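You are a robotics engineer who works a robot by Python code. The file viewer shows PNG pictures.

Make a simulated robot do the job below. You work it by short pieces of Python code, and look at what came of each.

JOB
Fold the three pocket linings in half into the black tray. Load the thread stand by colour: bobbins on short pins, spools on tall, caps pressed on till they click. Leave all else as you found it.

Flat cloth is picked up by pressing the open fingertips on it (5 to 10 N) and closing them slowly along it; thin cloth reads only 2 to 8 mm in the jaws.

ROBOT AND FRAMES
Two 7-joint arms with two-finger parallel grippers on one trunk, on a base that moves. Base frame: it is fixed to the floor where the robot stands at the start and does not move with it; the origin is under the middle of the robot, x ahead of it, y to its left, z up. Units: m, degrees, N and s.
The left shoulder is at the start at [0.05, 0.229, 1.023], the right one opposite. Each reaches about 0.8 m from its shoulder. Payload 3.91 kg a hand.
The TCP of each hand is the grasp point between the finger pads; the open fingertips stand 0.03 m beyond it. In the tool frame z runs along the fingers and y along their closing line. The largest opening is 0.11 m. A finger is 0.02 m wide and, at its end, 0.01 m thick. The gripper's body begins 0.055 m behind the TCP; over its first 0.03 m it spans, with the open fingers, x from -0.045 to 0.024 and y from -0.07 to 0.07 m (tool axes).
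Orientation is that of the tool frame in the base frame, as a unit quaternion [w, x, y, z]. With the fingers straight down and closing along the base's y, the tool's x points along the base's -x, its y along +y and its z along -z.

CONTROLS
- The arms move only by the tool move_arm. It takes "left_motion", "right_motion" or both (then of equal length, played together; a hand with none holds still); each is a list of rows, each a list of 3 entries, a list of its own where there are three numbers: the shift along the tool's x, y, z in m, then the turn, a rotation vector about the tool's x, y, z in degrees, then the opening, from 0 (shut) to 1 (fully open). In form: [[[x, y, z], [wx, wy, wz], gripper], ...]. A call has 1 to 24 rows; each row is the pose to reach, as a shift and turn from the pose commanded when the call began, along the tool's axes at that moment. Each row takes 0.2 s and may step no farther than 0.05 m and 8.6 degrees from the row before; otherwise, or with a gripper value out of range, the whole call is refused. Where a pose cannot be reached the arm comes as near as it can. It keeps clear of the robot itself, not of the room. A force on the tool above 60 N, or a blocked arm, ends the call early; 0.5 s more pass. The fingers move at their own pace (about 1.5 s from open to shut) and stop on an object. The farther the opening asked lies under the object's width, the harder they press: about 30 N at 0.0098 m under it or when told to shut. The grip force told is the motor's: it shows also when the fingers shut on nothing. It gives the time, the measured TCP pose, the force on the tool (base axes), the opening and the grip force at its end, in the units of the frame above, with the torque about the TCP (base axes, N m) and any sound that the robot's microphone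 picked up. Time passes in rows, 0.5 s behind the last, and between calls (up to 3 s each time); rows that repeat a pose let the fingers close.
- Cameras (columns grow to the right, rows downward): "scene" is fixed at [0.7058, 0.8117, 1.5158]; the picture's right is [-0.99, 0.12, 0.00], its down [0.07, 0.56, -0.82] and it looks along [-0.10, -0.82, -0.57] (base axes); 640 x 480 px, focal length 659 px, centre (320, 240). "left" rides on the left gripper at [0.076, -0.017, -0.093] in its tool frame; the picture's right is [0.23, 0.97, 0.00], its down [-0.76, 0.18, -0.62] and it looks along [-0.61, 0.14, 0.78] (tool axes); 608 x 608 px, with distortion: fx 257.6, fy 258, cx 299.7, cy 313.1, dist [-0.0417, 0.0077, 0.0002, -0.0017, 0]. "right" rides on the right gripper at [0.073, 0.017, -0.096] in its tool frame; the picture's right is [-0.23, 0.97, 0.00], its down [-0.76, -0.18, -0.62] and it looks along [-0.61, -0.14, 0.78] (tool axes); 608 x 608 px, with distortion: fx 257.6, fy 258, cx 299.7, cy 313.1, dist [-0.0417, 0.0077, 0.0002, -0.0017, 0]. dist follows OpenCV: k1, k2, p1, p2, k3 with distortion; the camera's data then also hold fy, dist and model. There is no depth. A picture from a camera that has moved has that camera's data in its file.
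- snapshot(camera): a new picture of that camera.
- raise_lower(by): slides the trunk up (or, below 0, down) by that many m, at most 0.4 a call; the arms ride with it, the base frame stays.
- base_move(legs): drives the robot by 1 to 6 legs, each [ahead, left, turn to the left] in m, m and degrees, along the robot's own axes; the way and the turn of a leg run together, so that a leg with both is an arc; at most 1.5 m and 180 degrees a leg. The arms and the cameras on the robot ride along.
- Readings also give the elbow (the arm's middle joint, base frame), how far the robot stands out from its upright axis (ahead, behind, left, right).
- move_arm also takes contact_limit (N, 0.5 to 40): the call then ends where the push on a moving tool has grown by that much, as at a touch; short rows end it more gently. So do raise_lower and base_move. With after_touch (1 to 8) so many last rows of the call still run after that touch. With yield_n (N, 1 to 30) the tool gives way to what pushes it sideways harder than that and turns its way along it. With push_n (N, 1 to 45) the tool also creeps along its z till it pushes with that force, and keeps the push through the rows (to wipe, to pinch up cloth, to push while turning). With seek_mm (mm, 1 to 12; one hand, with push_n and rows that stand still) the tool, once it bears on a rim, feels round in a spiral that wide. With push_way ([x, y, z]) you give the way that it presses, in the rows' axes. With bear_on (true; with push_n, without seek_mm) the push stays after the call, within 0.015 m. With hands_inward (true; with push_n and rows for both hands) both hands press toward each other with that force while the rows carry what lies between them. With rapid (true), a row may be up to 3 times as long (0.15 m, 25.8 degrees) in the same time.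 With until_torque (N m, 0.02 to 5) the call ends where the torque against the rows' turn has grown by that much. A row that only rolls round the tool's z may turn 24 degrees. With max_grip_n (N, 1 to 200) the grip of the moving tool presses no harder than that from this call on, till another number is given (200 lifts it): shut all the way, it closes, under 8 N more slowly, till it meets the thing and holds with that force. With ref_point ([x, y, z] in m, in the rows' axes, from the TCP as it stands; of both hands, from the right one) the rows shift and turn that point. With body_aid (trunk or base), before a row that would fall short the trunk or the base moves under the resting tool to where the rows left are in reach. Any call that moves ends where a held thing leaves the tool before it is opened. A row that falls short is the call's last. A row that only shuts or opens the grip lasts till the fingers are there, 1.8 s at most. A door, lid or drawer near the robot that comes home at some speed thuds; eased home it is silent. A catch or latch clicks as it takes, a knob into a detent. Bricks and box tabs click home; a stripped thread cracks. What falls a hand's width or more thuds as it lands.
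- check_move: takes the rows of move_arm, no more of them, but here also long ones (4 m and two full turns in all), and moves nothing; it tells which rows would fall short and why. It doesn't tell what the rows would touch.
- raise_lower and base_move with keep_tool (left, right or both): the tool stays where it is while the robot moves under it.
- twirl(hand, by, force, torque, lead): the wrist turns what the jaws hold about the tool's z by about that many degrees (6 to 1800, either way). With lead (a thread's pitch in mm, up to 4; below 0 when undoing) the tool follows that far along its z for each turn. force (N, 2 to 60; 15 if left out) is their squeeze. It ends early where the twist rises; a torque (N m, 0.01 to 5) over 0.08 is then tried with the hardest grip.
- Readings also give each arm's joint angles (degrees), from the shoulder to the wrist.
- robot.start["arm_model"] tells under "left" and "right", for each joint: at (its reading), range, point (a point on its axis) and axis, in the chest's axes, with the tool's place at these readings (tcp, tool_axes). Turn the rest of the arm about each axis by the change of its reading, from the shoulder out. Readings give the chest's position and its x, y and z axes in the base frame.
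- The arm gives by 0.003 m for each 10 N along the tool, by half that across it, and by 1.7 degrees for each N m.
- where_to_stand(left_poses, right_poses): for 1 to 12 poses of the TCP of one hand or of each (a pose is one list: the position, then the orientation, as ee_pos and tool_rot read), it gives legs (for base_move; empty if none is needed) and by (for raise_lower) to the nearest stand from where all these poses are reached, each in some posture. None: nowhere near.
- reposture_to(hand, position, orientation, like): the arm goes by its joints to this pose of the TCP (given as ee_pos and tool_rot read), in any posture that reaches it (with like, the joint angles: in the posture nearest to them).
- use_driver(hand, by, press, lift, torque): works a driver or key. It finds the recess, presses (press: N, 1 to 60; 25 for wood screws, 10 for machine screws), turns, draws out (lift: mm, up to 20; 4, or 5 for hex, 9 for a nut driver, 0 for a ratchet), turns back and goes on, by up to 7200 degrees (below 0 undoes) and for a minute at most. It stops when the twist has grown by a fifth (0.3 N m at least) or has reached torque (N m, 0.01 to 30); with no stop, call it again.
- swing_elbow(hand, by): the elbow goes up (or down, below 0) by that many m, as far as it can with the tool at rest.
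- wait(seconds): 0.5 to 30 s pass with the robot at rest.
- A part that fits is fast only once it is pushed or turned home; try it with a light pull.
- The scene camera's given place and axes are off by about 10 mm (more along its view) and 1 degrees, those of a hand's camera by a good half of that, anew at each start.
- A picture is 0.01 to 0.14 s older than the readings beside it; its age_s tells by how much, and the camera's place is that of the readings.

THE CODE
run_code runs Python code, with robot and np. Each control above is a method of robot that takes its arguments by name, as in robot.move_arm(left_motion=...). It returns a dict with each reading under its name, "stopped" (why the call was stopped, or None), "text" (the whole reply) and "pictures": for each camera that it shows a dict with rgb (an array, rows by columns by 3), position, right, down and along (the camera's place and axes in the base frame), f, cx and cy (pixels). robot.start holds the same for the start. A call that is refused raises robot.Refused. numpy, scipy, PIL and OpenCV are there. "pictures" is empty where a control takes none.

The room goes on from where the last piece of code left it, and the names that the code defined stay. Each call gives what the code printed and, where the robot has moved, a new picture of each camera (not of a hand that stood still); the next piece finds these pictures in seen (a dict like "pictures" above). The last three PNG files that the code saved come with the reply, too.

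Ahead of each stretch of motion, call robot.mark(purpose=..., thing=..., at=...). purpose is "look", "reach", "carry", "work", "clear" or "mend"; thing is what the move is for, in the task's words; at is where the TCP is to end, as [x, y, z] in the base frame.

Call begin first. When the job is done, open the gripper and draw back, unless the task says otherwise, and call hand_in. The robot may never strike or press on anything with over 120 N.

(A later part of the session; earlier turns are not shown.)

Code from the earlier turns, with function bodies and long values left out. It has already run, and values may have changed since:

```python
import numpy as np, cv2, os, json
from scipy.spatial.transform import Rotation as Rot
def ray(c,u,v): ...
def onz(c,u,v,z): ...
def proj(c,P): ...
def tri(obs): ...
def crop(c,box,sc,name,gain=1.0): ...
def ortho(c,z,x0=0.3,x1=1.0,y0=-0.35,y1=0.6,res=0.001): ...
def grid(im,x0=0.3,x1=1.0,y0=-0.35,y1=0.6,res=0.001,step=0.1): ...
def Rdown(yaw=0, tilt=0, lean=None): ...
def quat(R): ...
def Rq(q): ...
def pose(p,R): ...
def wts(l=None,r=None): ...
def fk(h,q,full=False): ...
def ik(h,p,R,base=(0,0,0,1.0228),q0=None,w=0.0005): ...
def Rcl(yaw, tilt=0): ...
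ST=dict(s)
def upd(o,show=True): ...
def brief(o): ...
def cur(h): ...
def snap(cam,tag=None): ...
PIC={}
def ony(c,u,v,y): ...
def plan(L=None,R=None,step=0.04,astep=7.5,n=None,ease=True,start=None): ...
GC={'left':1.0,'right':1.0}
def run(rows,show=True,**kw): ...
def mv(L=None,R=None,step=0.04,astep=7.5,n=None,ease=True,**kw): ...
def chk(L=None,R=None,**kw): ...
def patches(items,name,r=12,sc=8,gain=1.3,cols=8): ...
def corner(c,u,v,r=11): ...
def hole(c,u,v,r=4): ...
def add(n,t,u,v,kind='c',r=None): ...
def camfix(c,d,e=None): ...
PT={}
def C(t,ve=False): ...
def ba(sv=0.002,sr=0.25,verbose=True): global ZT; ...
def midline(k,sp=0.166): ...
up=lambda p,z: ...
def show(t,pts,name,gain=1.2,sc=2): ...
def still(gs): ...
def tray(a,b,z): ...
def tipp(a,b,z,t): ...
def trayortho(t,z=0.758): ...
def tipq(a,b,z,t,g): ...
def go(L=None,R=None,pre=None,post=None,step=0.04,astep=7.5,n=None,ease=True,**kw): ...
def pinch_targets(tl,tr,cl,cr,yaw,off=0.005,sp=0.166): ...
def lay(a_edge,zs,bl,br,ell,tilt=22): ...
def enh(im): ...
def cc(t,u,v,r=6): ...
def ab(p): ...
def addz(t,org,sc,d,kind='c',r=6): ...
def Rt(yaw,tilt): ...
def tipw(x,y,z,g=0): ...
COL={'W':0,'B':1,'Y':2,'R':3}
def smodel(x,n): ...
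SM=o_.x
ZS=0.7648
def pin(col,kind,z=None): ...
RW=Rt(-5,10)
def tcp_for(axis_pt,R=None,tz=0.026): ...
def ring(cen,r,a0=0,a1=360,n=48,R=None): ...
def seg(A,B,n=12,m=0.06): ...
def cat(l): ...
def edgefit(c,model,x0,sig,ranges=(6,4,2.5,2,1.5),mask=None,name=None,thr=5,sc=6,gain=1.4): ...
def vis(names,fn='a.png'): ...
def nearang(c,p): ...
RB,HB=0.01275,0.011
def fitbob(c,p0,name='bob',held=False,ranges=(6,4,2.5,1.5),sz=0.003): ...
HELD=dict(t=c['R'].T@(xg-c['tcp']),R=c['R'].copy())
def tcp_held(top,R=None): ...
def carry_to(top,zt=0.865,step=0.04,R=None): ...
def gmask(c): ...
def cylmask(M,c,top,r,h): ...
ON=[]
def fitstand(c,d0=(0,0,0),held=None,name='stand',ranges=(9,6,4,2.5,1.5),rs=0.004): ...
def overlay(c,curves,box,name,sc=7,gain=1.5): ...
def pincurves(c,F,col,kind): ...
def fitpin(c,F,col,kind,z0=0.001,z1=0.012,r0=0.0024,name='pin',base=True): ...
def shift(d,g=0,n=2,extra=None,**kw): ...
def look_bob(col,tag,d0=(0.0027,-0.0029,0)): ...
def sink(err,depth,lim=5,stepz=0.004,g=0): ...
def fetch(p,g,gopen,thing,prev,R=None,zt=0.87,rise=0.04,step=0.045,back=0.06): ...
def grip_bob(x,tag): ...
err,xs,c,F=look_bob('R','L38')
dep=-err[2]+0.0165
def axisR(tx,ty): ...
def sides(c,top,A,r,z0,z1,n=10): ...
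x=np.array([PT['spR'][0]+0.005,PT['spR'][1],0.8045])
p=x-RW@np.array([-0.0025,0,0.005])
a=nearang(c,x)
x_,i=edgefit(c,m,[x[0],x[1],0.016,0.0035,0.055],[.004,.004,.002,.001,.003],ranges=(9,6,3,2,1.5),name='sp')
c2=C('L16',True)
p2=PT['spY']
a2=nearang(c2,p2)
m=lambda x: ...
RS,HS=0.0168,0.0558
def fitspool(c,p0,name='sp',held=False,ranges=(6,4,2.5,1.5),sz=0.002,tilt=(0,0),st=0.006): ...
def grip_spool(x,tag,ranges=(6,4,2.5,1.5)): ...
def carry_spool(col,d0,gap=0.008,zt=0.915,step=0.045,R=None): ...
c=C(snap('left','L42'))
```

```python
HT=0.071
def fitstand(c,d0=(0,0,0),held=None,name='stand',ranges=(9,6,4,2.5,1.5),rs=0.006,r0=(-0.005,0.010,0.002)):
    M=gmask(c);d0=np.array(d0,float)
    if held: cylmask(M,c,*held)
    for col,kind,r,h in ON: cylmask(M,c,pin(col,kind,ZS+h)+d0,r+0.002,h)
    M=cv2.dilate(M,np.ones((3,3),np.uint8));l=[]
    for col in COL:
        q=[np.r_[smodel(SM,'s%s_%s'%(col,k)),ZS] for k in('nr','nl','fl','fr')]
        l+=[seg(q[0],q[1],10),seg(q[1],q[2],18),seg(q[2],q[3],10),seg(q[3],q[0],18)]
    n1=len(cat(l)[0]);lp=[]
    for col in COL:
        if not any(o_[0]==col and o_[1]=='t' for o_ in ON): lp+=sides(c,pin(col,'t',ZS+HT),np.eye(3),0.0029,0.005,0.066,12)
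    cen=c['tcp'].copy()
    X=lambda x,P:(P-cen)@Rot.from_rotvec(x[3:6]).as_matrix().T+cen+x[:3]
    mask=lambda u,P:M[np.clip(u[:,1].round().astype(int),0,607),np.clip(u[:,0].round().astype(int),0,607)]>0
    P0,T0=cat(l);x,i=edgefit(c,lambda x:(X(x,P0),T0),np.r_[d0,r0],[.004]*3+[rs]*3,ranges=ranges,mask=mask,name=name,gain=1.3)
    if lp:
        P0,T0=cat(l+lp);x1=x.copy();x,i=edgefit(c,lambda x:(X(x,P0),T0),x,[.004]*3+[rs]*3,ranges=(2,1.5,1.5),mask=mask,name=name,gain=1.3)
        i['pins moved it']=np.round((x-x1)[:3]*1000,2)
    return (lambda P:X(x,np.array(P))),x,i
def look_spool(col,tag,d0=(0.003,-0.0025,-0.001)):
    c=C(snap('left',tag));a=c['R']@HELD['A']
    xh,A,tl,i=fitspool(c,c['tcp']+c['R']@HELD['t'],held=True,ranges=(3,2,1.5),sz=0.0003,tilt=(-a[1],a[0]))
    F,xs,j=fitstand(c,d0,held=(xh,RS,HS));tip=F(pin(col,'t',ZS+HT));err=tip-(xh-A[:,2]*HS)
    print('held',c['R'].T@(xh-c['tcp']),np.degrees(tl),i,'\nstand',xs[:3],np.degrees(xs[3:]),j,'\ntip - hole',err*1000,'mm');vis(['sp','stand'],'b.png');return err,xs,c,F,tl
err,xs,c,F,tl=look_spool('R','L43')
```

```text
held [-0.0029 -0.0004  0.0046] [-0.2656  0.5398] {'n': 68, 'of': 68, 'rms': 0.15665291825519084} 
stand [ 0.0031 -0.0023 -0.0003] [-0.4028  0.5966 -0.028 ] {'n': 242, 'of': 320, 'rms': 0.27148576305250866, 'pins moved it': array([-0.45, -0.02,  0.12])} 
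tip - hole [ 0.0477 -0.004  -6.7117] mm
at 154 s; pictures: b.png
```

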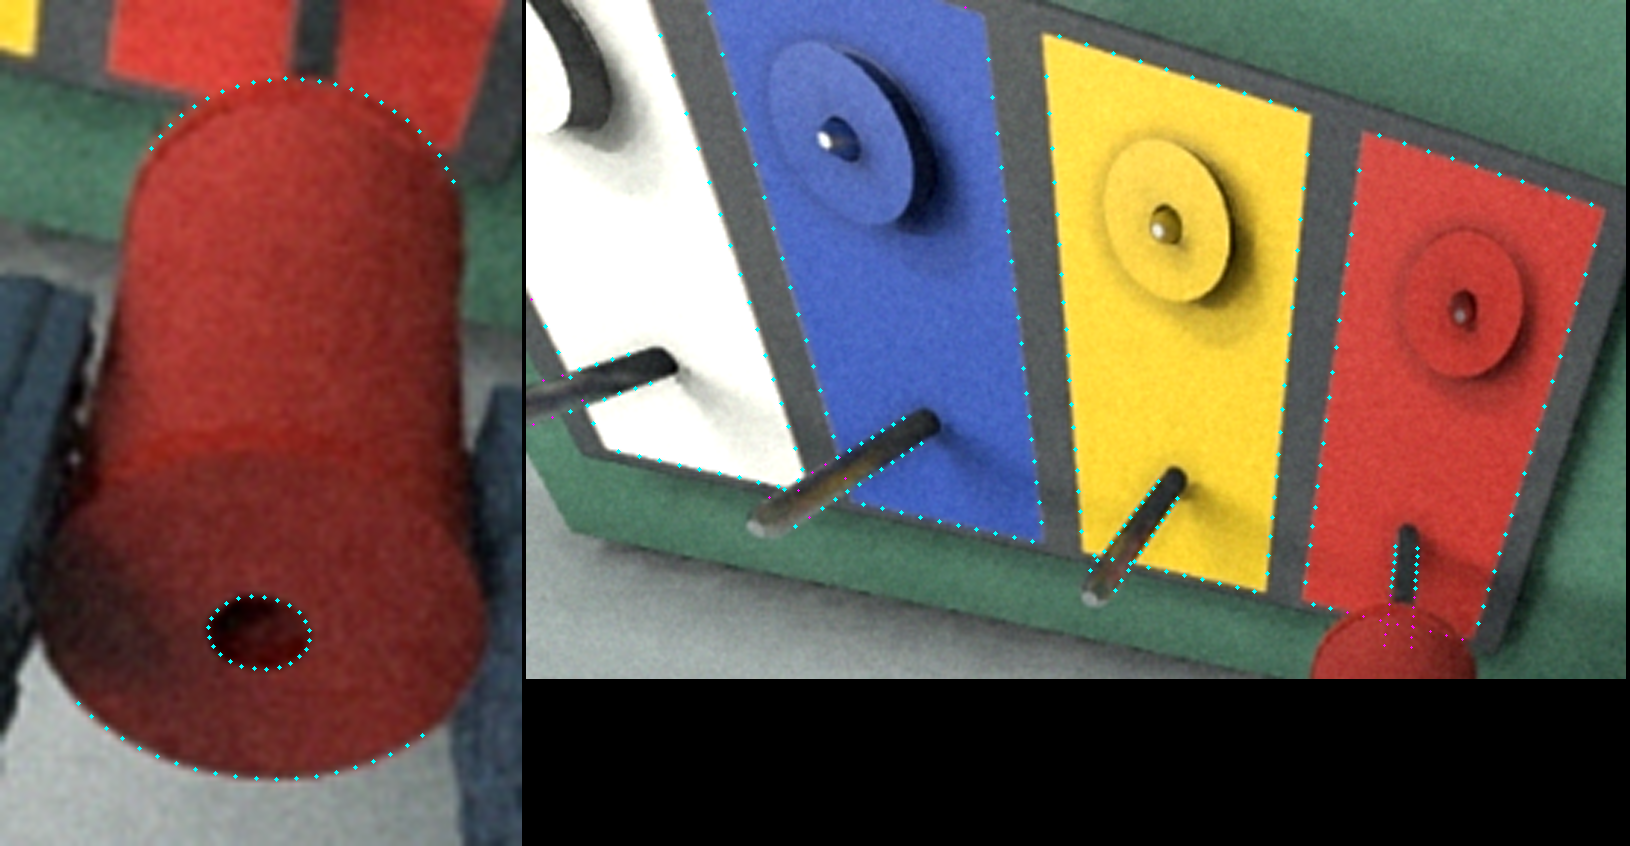

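```python
z0=cur('left')[0][2];dep=-err[2]+HT-0.0003
o=sink(err,dep,lim=6,stepz=0.005)
c=C(snap('left','L44'));crop(PIC['L44'],(220,190,370,340),6,'c.png',1.4)
```

```text
t=157.1 stop=None
 l p=[ 0.846  -0.0528  0.8248] F=[-0.3 -0.1  0. ] w=0.0331 g=23.3 q=[ 49  74 -59  80  73 -75  57]
 r p=[ 0.0995 -0.3886  0.9203] F=[ 0.3  0.1 -0.1] w=0.0667 g=0.1 q=[ 73  72 -74 135 -94  93 -20] 
 base [0.1388, 0.0201, -56.7] [0.1397, 0.0191, 1.1241] ["left joints allow a turn about the tool's z of: [230.0, -110.0]"]
sank 0.0772 of 0.0774
at 157 s; pictures: scene, left, c.png
```

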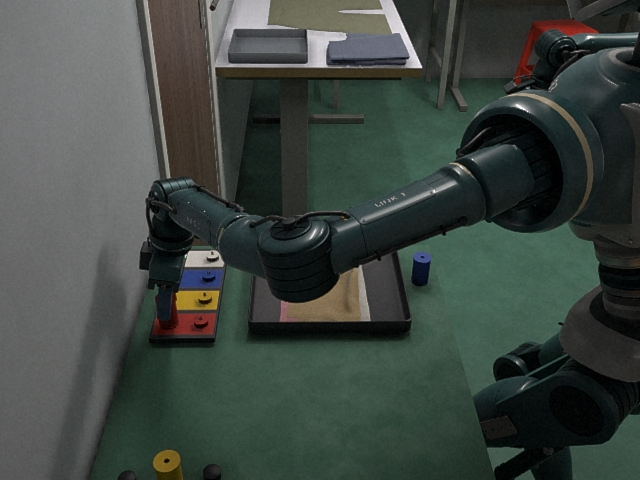

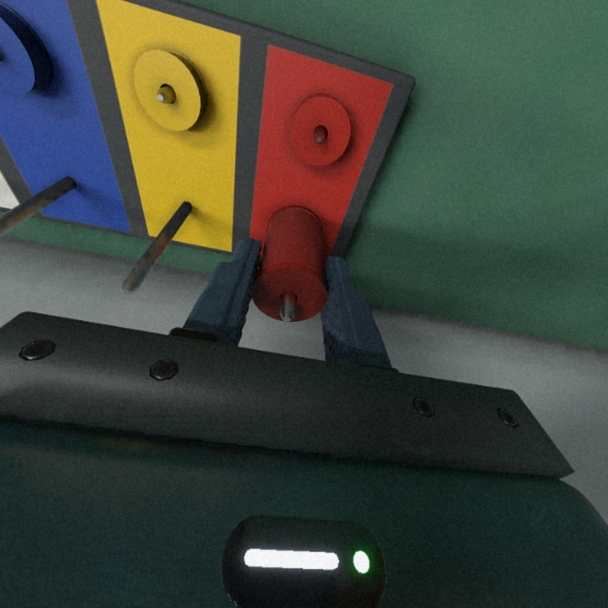

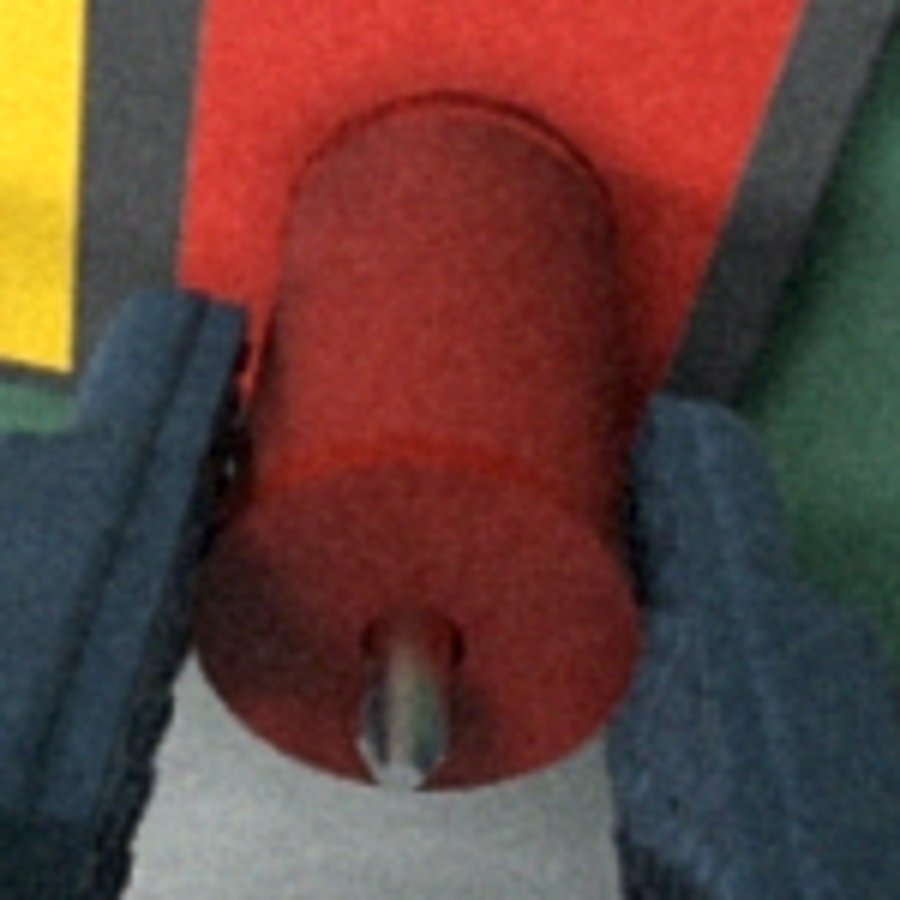

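```python
ON.append(('R','t',RS,HS))
x=np.array([PT['spY'][0]+0.0045,PT['spY'][1]-0.001,0.8045]);p=x-RW@np.array([-0.0025,0,0.005])
o=fetch(p,0.46,0.42,'yellow spool','red spool',zt=0.89,back=0.05,rise=0.055)
grip_spool(x,'L45',ranges=(9,6,4,2.5,1.5))
robot.mark(purpose='carry',thing='yellow spool',at=[0.84,-0.115,0.825])
o=carry_spool('Y',np.array([0.0028,-0.0027,0]),zt=0.92)
err,xs,c,F,tl=look_spool('Y','L46')
```

```text
t=160.3 stop=None
 l p=[0.824  0.2592 0.8095] F=[0.4 0.2 0.1] w=0.0499 g=0.0 q=[ 50 111 -95  85 108 -40  19]
 r p=[ 0.0996 -0.3886  0.9203] F=[-0.1  0.1 -0.3] w=0.0667 g=0.1 q=[ 73  72 -74 135 -94  93 -20] 
 base [0.1388, 0.0201, -56.7] [0.1399, 0.0192, 1.1232] ["left joints allow a turn about the tool's z of: [190.0, -180.0]"]
before [0.8273 0.2588 0.8037] [-0.7572 -0.1433] {'n': 79, 'of': 84, 'rms': 0.2065618585007118} [-0.0023 -0.0001  0.0063]
t=161.5 stop=None
 l p=[0.8239 0.2591 0.8096] F=[0.5 0.2 0.1] w=0.0324 g=24.1 q=[ 50 111 -95  85 108 -40  19]
 r p=[ 0.0996 -0.3886  0.9203] F=[-0.1  0.1 -0.2] w=0.0667 g=0.0 q=[ 73  72 -74 135 -94  93 -20] 
 base [0.1388, 0.0201, -56.7] [0.1399, 0.0192, 1.1231] ["left joints allow a turn about the tool's z of: [190.0, -180.0]"]
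held [0.8276 0.2589 0.8036] [-0.5378  0.0309] {'n': 64, 'of': 68, 'rms': 0.19095972410668738} [-0.0026  0.0001  0.0066]
t=164.4 stop=None
 l p=[ 0.8397 -0.1163  0.9054] F=[ 0.2  0.  -0.3] w=0.0324 g=24.0 q=[ 57  64 -48  78  65 -93  58]
 r p=[ 0.0996 -0.3885  0.9204] F=[-0.1  0.1 -0.4] w=0.0667 g=0.1 q=[ 73  72 -74 135 -94  93 -20] 
 base [0.1388, 0.0201, -56.7] [0.1399, 0.0191, 1.1239] ["left joints allow a turn about the tool's z of: [230.0, -140.0]"]
held [-0.0025  0.0002  0.0064] [-0.2017  0.8213] {'n': 65, 'of': 68, 'rms': 0.17488951687752607} 
stand [ 0.003  -0.002  -0.0005] [-0.4496  0.6997 -0.0034] {'n': 246, 'of': 296, 'rms': 0.2464291239746944, 'pins moved it': array([-0.1 ,  0.32, -0.05])} 
tip - hole [ 0.5097  0.585  -8.4616] mm
at 164 s; pictures: scene, left, a.png, b.png
```

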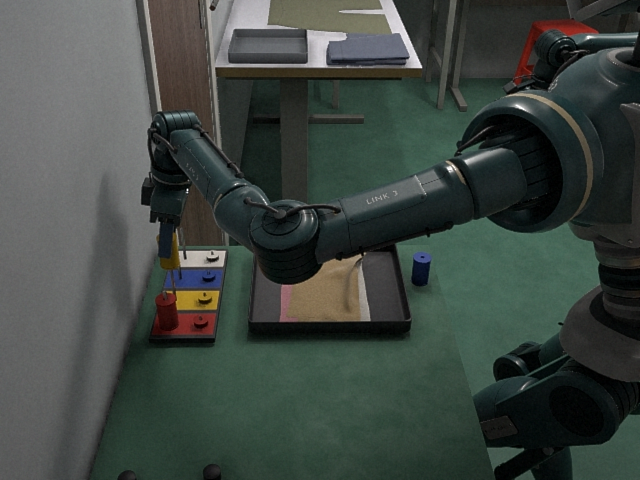

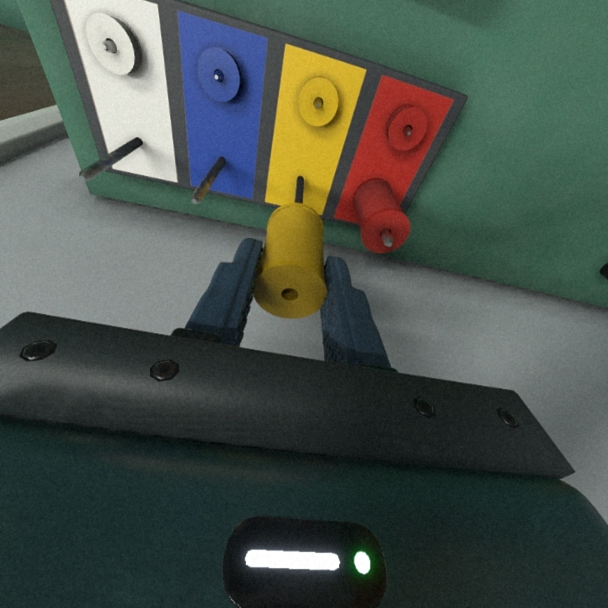

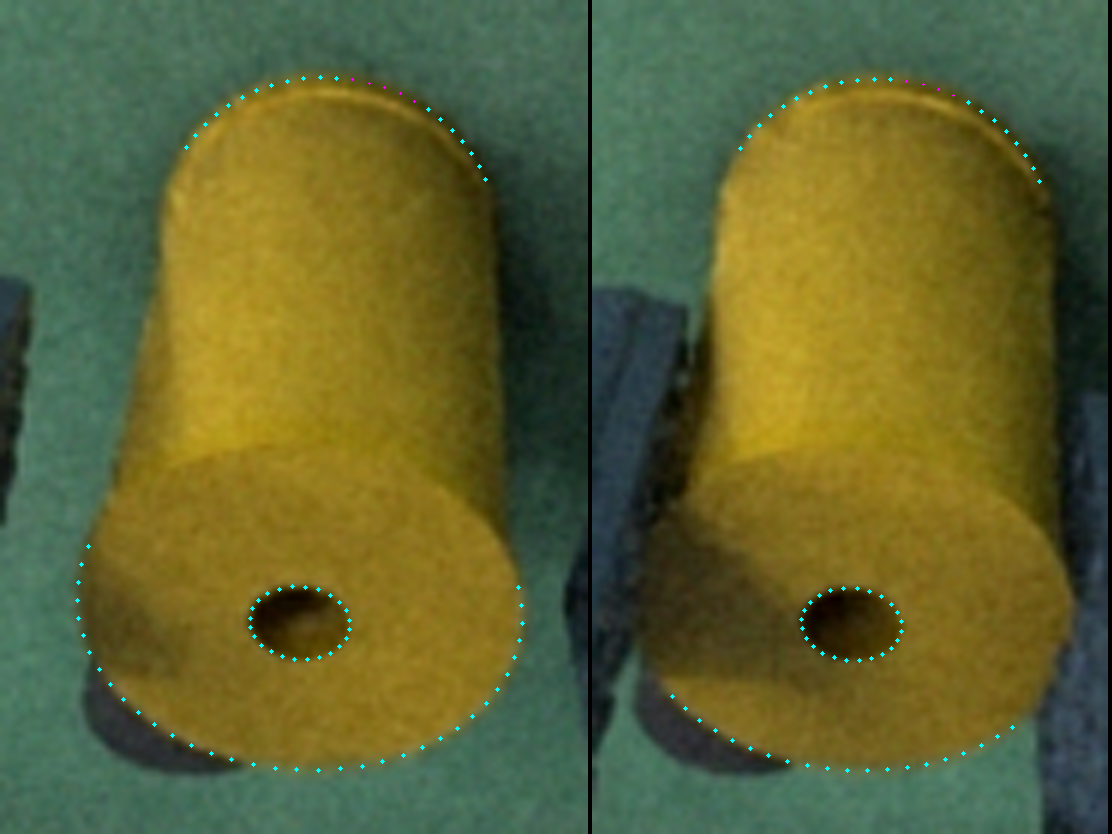

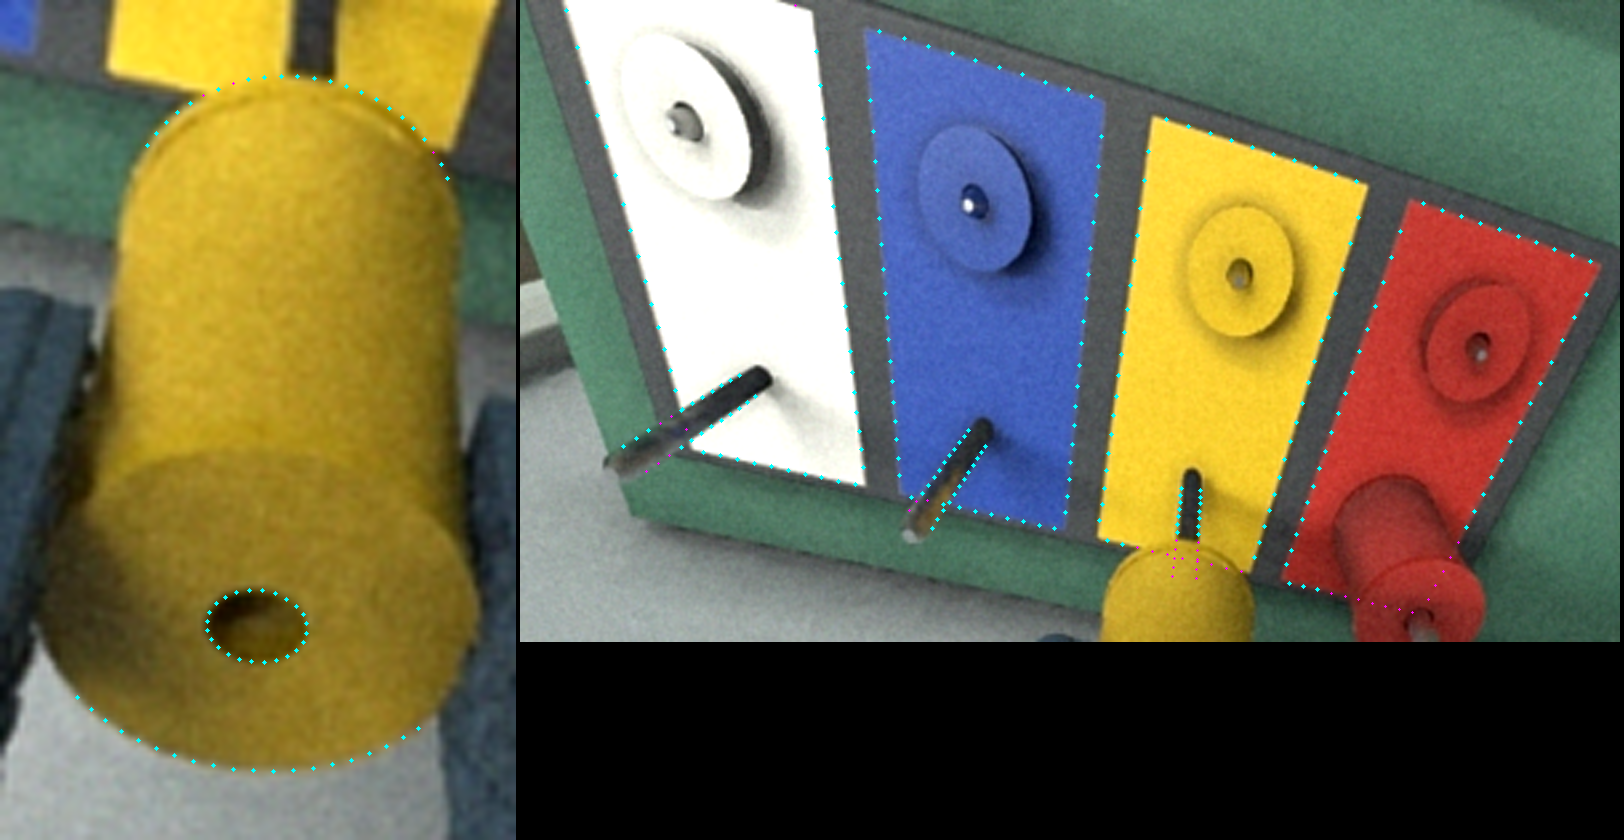

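```python
z0=cur('left')[0][2];dep=-err[2]+HT-0.0003
o=sink(err,dep,lim=6,stepz=0.005)
c=C(snap('left','L47'));crop(PIC['L47'],(180,150,440,360),4,'c.png',1.3)
assert z0-cur('left')[0][2]>dep-0.002
ON.append(('Y','t',RS,HS))
c=C('L40');xw,A,tl,i=fitspool(c,np.array([PT['spW'][0]+0.004,PT['spW'][1]-0.001,0.8045]),ranges=(9,6,4,2.5,1.5),sz=0.0005);print(xw,i)
x=xw+[0.001,0,0];p=x-RW@np.array([-0.0025,0,0.005])
o=fetch(p,0.46,0.39,'white spool','yellow spool',zt=0.89,back=0.05,rise=0.058)
grip_spool(x,'L48',ranges=(9,6,4,2.5,1.5))
robot.mark(purpose='carry',thing='white spool',at=[0.829,-0.24,0.825])
o=carry_spool('W',np.array([0.0022,-0.0022,0]),zt=0.92,step=0.047)
err,xs,c,F,tl=look_spool('W','L49')
```

```text
t=167.9 stop=None
 l p=[ 0.8404 -0.1156  0.8258] F=[-0.1  0.2  0. ] w=0.0320 g=24.2 q=[ 49  62 -49  74  63 -83  58]
 r p=[ 0.0996 -0.3886  0.9203] F=[ 0.   0.1 -0.2] w=0.0667 g=0.1 q=[ 73  72 -74 135 -94  93 -20] 
 base [0.1388, 0.0201, -56.7] [0.14, 0.019, 1.1239] ["left joints allow a turn about the tool's z of: [230.0, -120.0]"]
sank 0.0796 of 0.0792
[0.7649 0.3815 0.8045] {'n': 81, 'of': 84, 'rms': 0.22045156607256697}
t=172.1 stop=None
 l p=[0.7633 0.3819 0.8089] F=[-0.1  0.1  0.1] w=0.0503 g=0.0 q=[  64  124 -114   83  116  -39   -4]
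 r p=[ 0.0996 -0.3886  0.9204] F=[ 0.1  0.  -0.1] w=0.0667 g=0.0 q=[ 73  72 -74 135 -95  93 -20] 
 base [0.1388, 0.0201, -56.7] [0.1397, 0.0192, 1.1248] ["left joints allow a turn about the tool's z of: [170.0, -200.0]"]
before [0.7664 0.3823 0.804 ] [-0.9247 -0.5762] {'n': 80, 'of': 84, 'rms': 0.26713112234480535} [-0.0021  0.0007  0.0053]
t=173.4 stop=None
 l p=[0.7635 0.3819 0.8101] F=[0.  0.3 0. ] w=0.0324 g=23.4 q=[  64  125 -114   83  116  -39   -4]
 r p=[ 0.0996 -0.3886  0.9204] F=[-0.1  0.1 -0.2] w=0.0667 g=0.0 q=[ 73  72 -74 135 -95  93 -20] 
 base [0.1388, 0.0201, -56.7] [0.1397, 0.0192, 1.1248] ["left joints allow a turn about the tool's z of: [170.0, -200.0]"]
held [0.7667 0.3816 0.8047] [-0.7974 -0.4019] {'n': 62, 'of': 68, 'rms': 0.2620930499370397} [-0.0022 -0.      0.0059]
t=177.3 stop=None
 l p=[ 0.8279 -0.2394  0.9046] F=[-0.1 -0.2 -0.2] w=0.0324 g=23.7 q=[ 65  39 -42  57  47 -98  55]
 r p=[ 0.0997 -0.3884  0.9204] F=[ 0.1  0.1 -0.2] w=0.0667 g=0.1 q=[ 73  72 -74 135 -95  93 -20] 
 base [0.1388, 0.0201, -56.7] [0.1397, 0.0193, 1.1244] ["left joints allow a turn about the tool's z of: [230.0, -150.0]"]
held [-0.0019 -0.0003  0.0049] [-0.0264  0.2843] {'n': 63, 'of': 68, 'rms': 0.19175621107450533} 
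stand [ 0.0025 -0.0026 -0.001 ] [-0.4325  0.8717  0.0442] {'n': 207, 'of': 272, 'rms': 0.23394673127331903, 'pins moved it': array([-0.13,  0.29,  0.11])} 
tip - hole [ 1.2387 -1.4639 -9.5335] mm
at 177 s; pictures: scene, left, c.png, a.png, b.png
```

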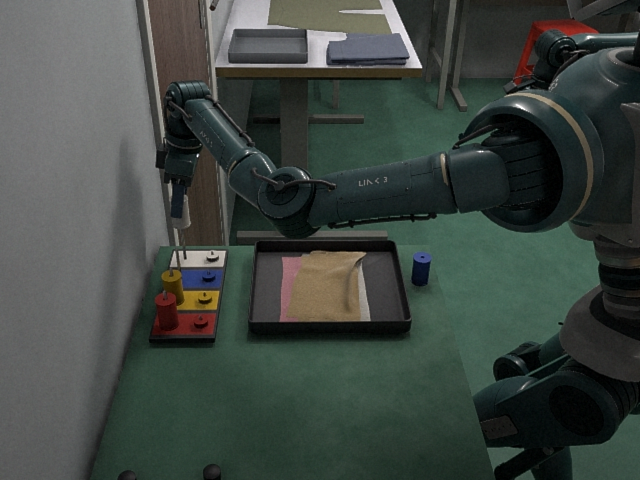

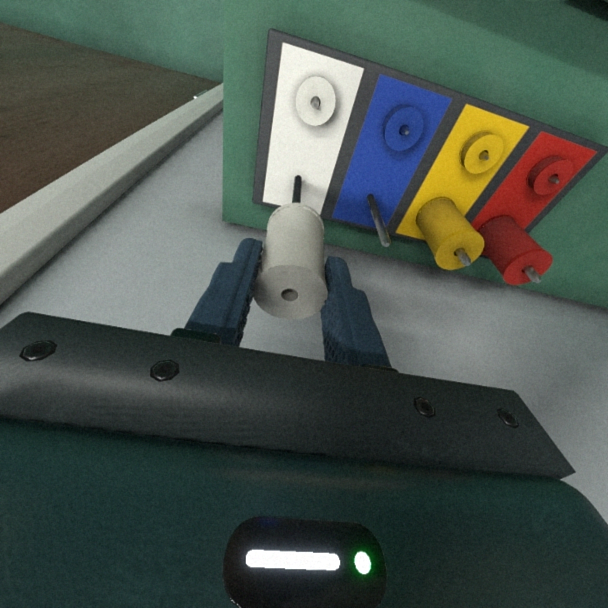

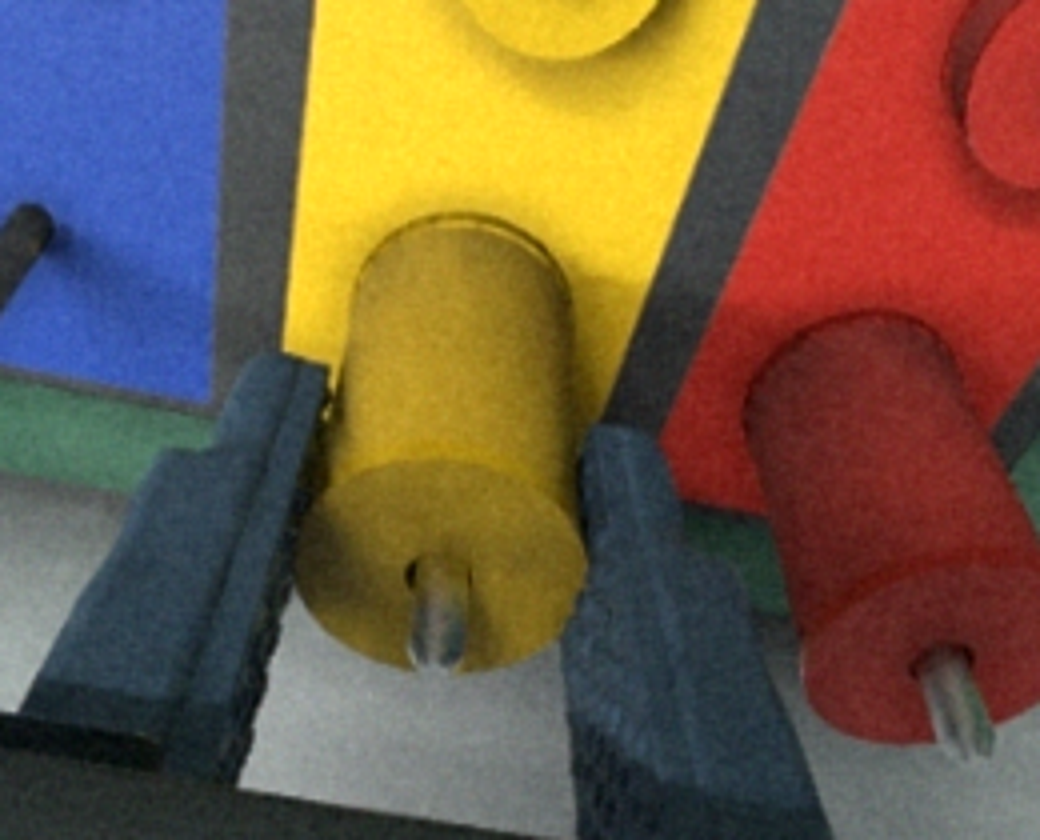

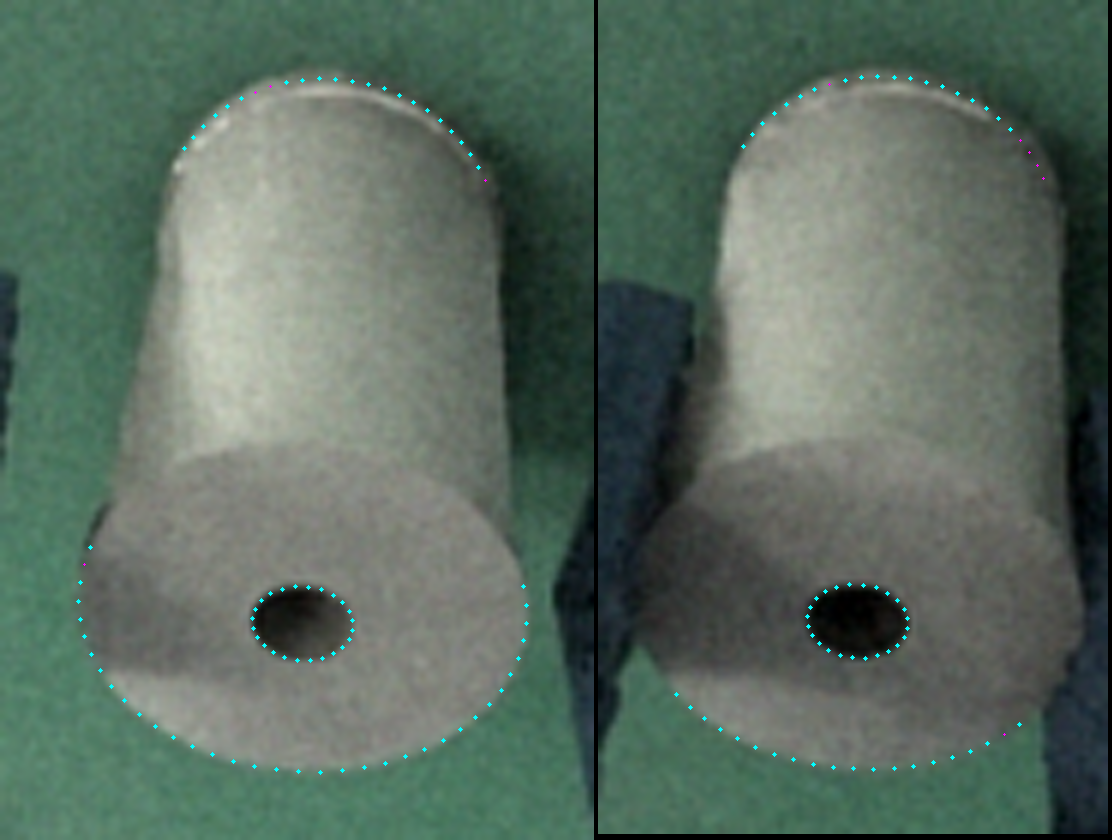

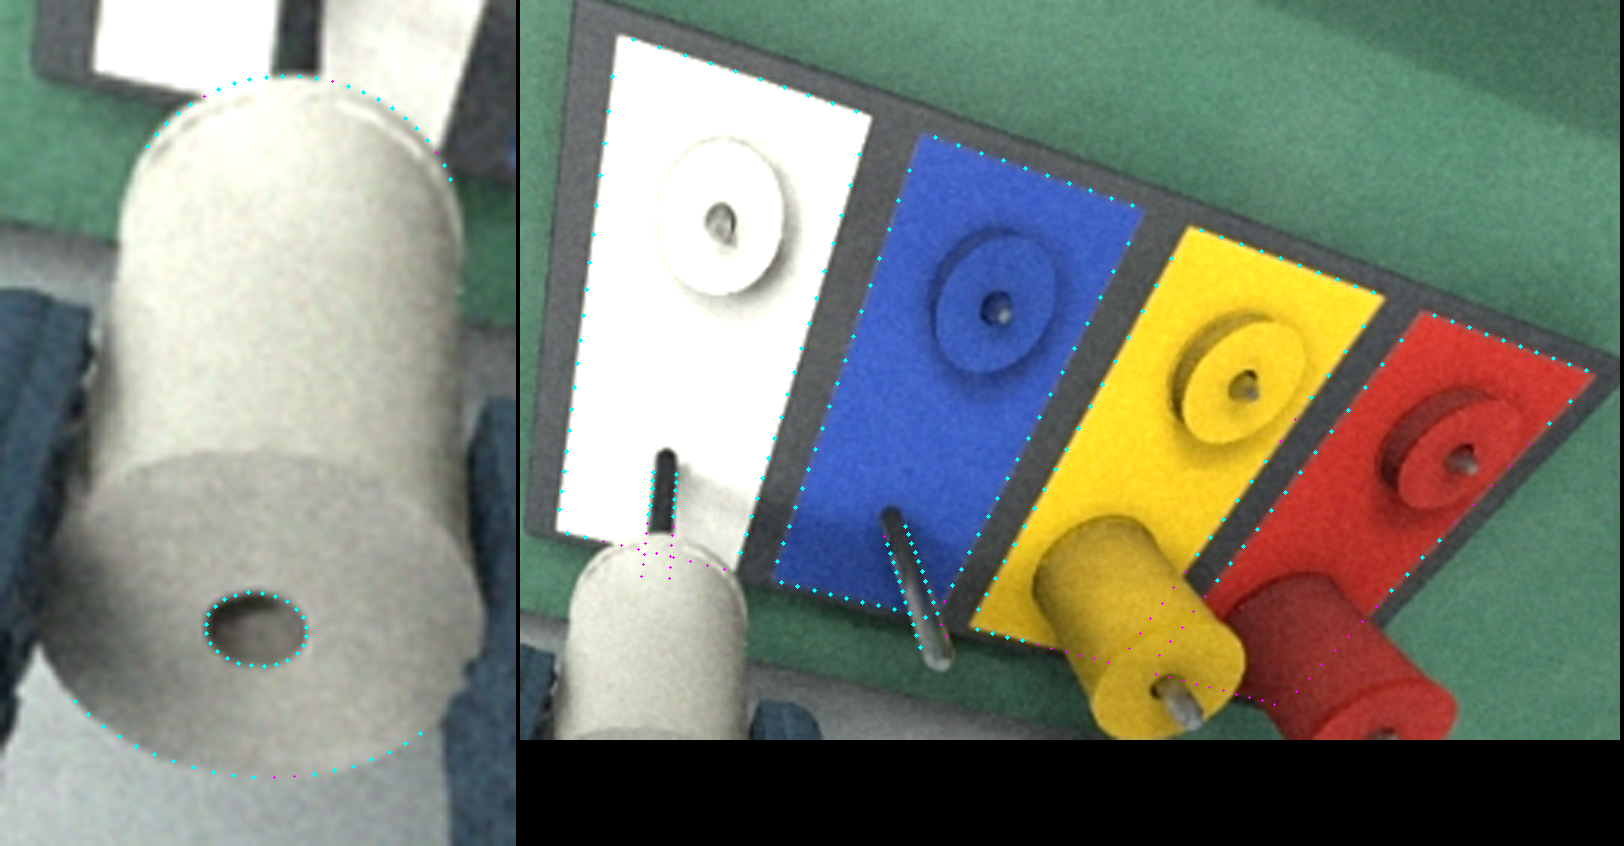

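```python
e2=err+[-0.0003,0.0002,0]
z0=cur('left')[0][2];dep=-err[2]+HT-0.001
o=sink(e2,dep,lim=6,stepz=0.0045)
c=C(snap('left','L50'));crop(PIC['L50'],(180,150,440,360),4,'c.png',1.1)
for yw in(-5,-20):
    R_=Rt(yw,10);x=np.array([PT['spB'][0]+0.002,PT['spB'][1]-0.002,0.806]);p=x-R_@np.array([-0.0025,0,0.005]);a,Ra=cur('left')
    chk([(a+[0,0,0.06],Ra,0.39),(up(p+[0.06,0,0],0.89),R_,0.5),(p+[0,0,0.04],R_,0.5),(p,R_,0.5)],step=0.045)
    print(ik('left',p,R_,(0.1397,0.0192,-56.4,1.124),q0=[70,36,-86,134,73,-96,130],w=0.003))
```

```text
t=181.3 stop=None
 l p=[ 0.8293 -0.241   0.8242] F=[-0.2  0.2  0.1] w=0.0324 g=23.9 q=[ 59  36 -42  51  45 -88  54]
 r p=[ 0.0996 -0.3886  0.9203] F=[ 0.1  0.1 -0.4] w=0.0667 g=0.0 q=[ 73  72 -74 135 -95  93 -20] 
 base [0.1388, 0.0201, -56.7] [0.1397, 0.0191, 1.1244] ["left joints allow a turn about the tool's z of: [230.0, -150.0]"]
sank 0.0804 of 0.0795
17 rows: every row is in reach
(array([  62.5854,   34.4823,  -94.1055,  133.3917,   55.1846, -100.1713,  150.2378]), np.float64(1.9278321380118228e-05), np.float64(0.009401937480608238), array([ 0.6213, -0.0044,  0.9999]))
17 rows: every row is in reach
(array([ 64.5084,  35.7226, -96.7484, 135.1205,  53.2694, -97.1157, 136.6814]), np.float64(1.683999722852088e-05), np.float64(0.007777913518063906), array([ 0.6264, -0.0016,  1.0086]))
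at 181 s; pictures: scene, left, c.png
```

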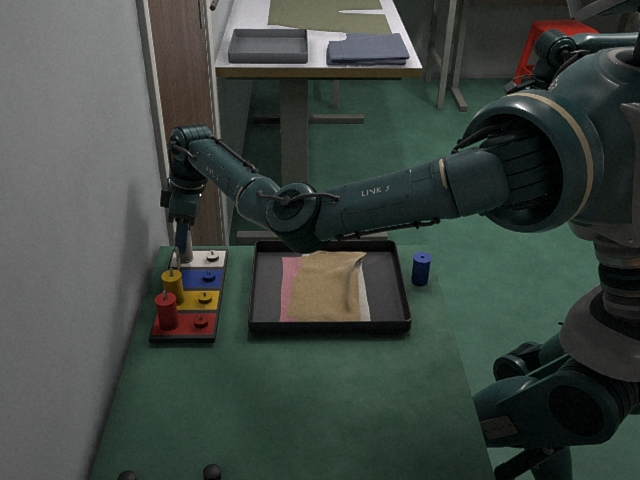

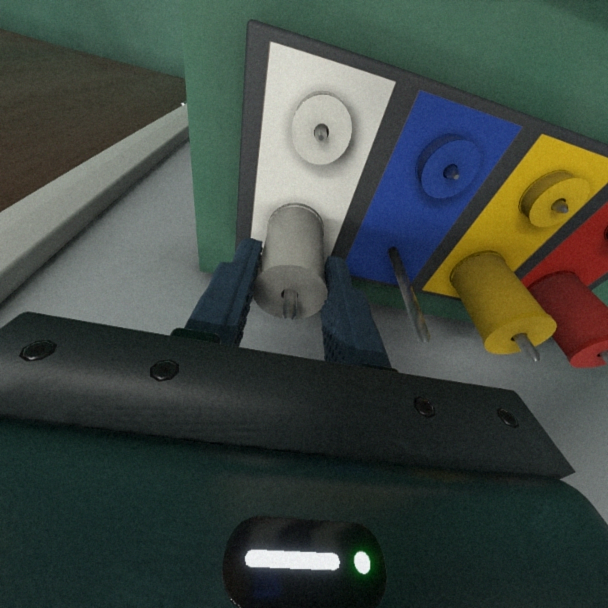

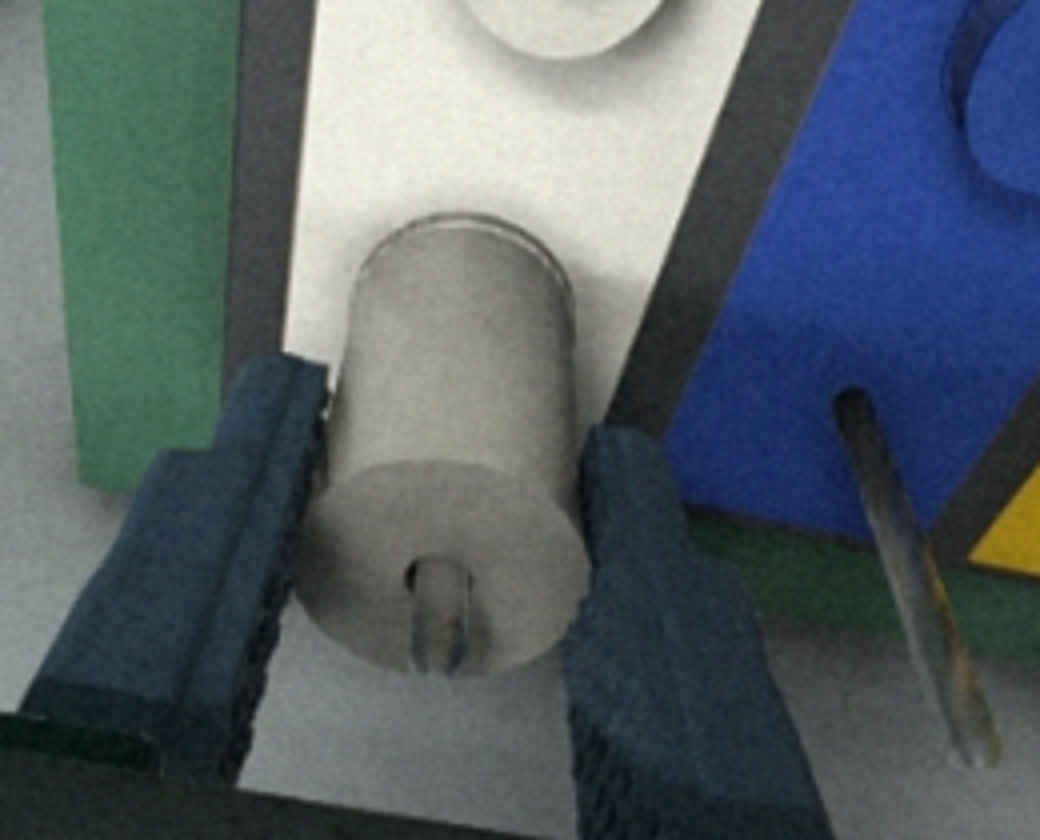

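```python
ON.append(('W','t',RS,HS))
x=np.array([PT['spB'][0]+0.002,PT['spB'][1]-0.002,0.806]);p=x-RW@np.array([-0.0025,0,0.005])
o=fetch(p+[0,0,0.012],0.52,0.42,'blue spool','white spool',zt=0.885,back=0.05,rise=0.058)
c=C(snap('left','L51'));xb,A,tl,i=fitspool(c,x,ranges=(14,9,6,4,2.5,1.5));print(xb,np.degrees(tl),i);vis(['sp'])
```

```text
t=185.2 stop=None
 l p=[ 0.3882 -0.1455  0.8216] F=[0.2 0.2 0.1] w=0.0577 g=0.0 q=[  66   34  -95  135   58 -100  152]
 r p=[ 0.0996 -0.3886  0.9204] F=[-0.1  0.  -0.2] w=0.0667 g=0.1 q=[ 73  72 -74 135 -94  93 -20] 
 base [0.1388, 0.0201, -56.7] [0.1398, 0.0189, 1.1233] ["left joints allow a turn about the tool's z of: [350.0, -30.0]"]
[ 0.3888 -0.1455  0.8067] [-0.2129  0.4277] {'n': 82, 'of': 84, 'rms': 0.1764889962629154}
at 185 s; pictures: scene, left, a.png
```

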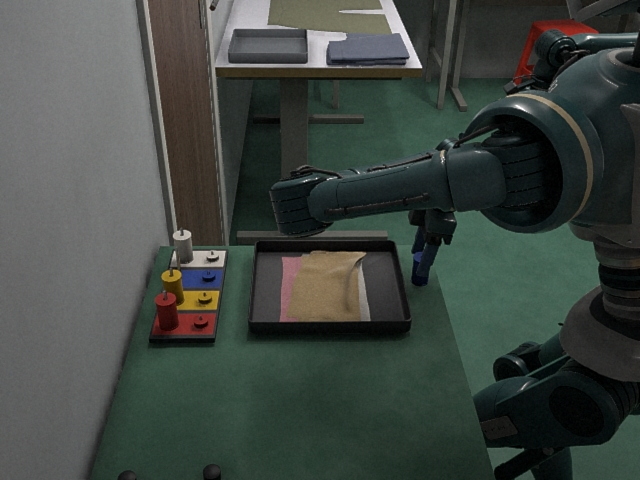

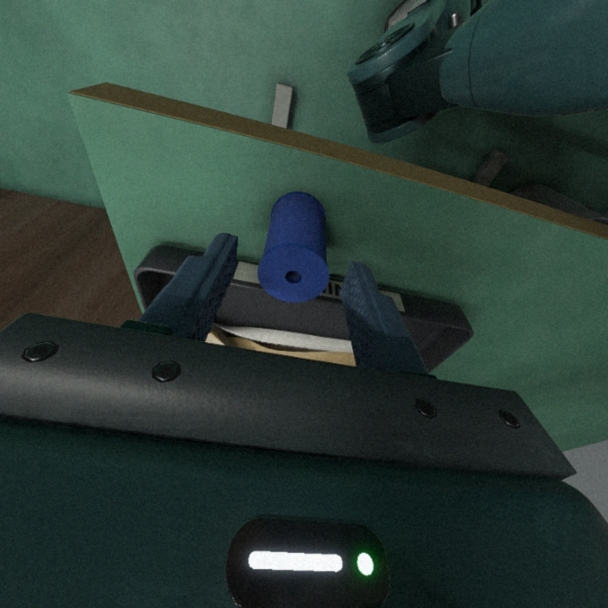

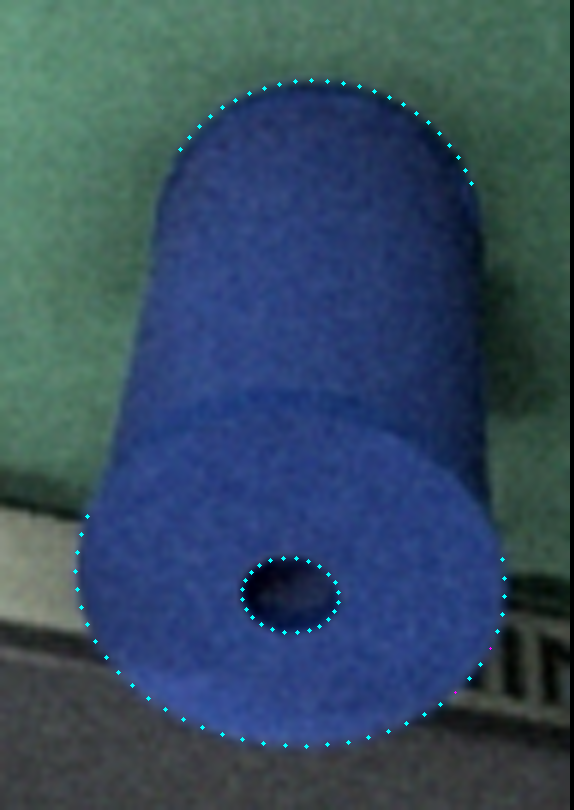

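```python
grip_spool(xb,'L52')
robot.mark(purpose='carry',thing='blue spool',at=[0.835,-0.178,0.825])
o=carry_spool('B',np.array([0.0028,-0.0023,-0.0005]),zt=0.915,step=0.045,R=HELD['R'])
err,xs,c,F,tl=look_spool('B','L53')
```

```text
before [ 0.3887 -0.1455  0.8068] [-0.191   0.3489] {'n': 83, 'of': 84, 'rms': 0.18275237742012823} [ 0.0022 -0.      0.0147]
t=187.3 stop=None
 l p=[ 0.3852 -0.1451  0.8109] F=[ 0.1  0.1 -0.2] w=0.0324 g=23.1 q=[ 65  34 -96 134  56 -99 152]
 r p=[ 0.0996 -0.3886  0.9203] F=[ 0.   0.  -0.3] w=0.0667 g=0.0 q=[ 73  72 -74 135 -94  93 -20] 
 base [0.1388, 0.0201, -56.7] [0.1398, 0.0189, 1.1233] ["left joints allow a turn about the tool's z of: [350.0, -30.0]"]
held [ 0.3886 -0.1457  0.8066] [0.1058 0.3881] {'n': 67, 'of': 68, 'rms': 0.11829598012493785} [-0.0026 -0.0003  0.0049]
t=190.5 stop=None
 l p=[ 0.8349 -0.1795  0.9038] F=[ 0.1  0.1 -0.6] w=0.0324 g=23.8 q=[ 81  58 -82  69  76 -84  63]
 r p=[ 0.0996 -0.3886  0.9204] F=[ 0.   0.1 -0.5] w=0.0667 g=0.1 q=[ 73  72 -74 135 -94  93 -20] 
 base [0.1388, 0.0201, -56.7] [0.1398, 0.0189, 1.1232] ["left joints allow a turn about the tool's z of: [230.0, -110.0]"]
held [-0.0029 -0.0001  0.005 ] [-0.3532  0.6103] {'n': 65, 'of': 68, 'rms': 0.1599132368717774} 
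stand [ 0.0028 -0.0035  0.0002] [-0.2411  0.7184  0.0034] {'n': 181, 'of': 248, 'rms': 0.23259140786859564, 'pins moved it': array([0.07, 0.27, 0.06])} 
tip - hole [-0.5687  0.616  -7.5841] mm
at 191 s; pictures: scene, left, a.png, b.png
```

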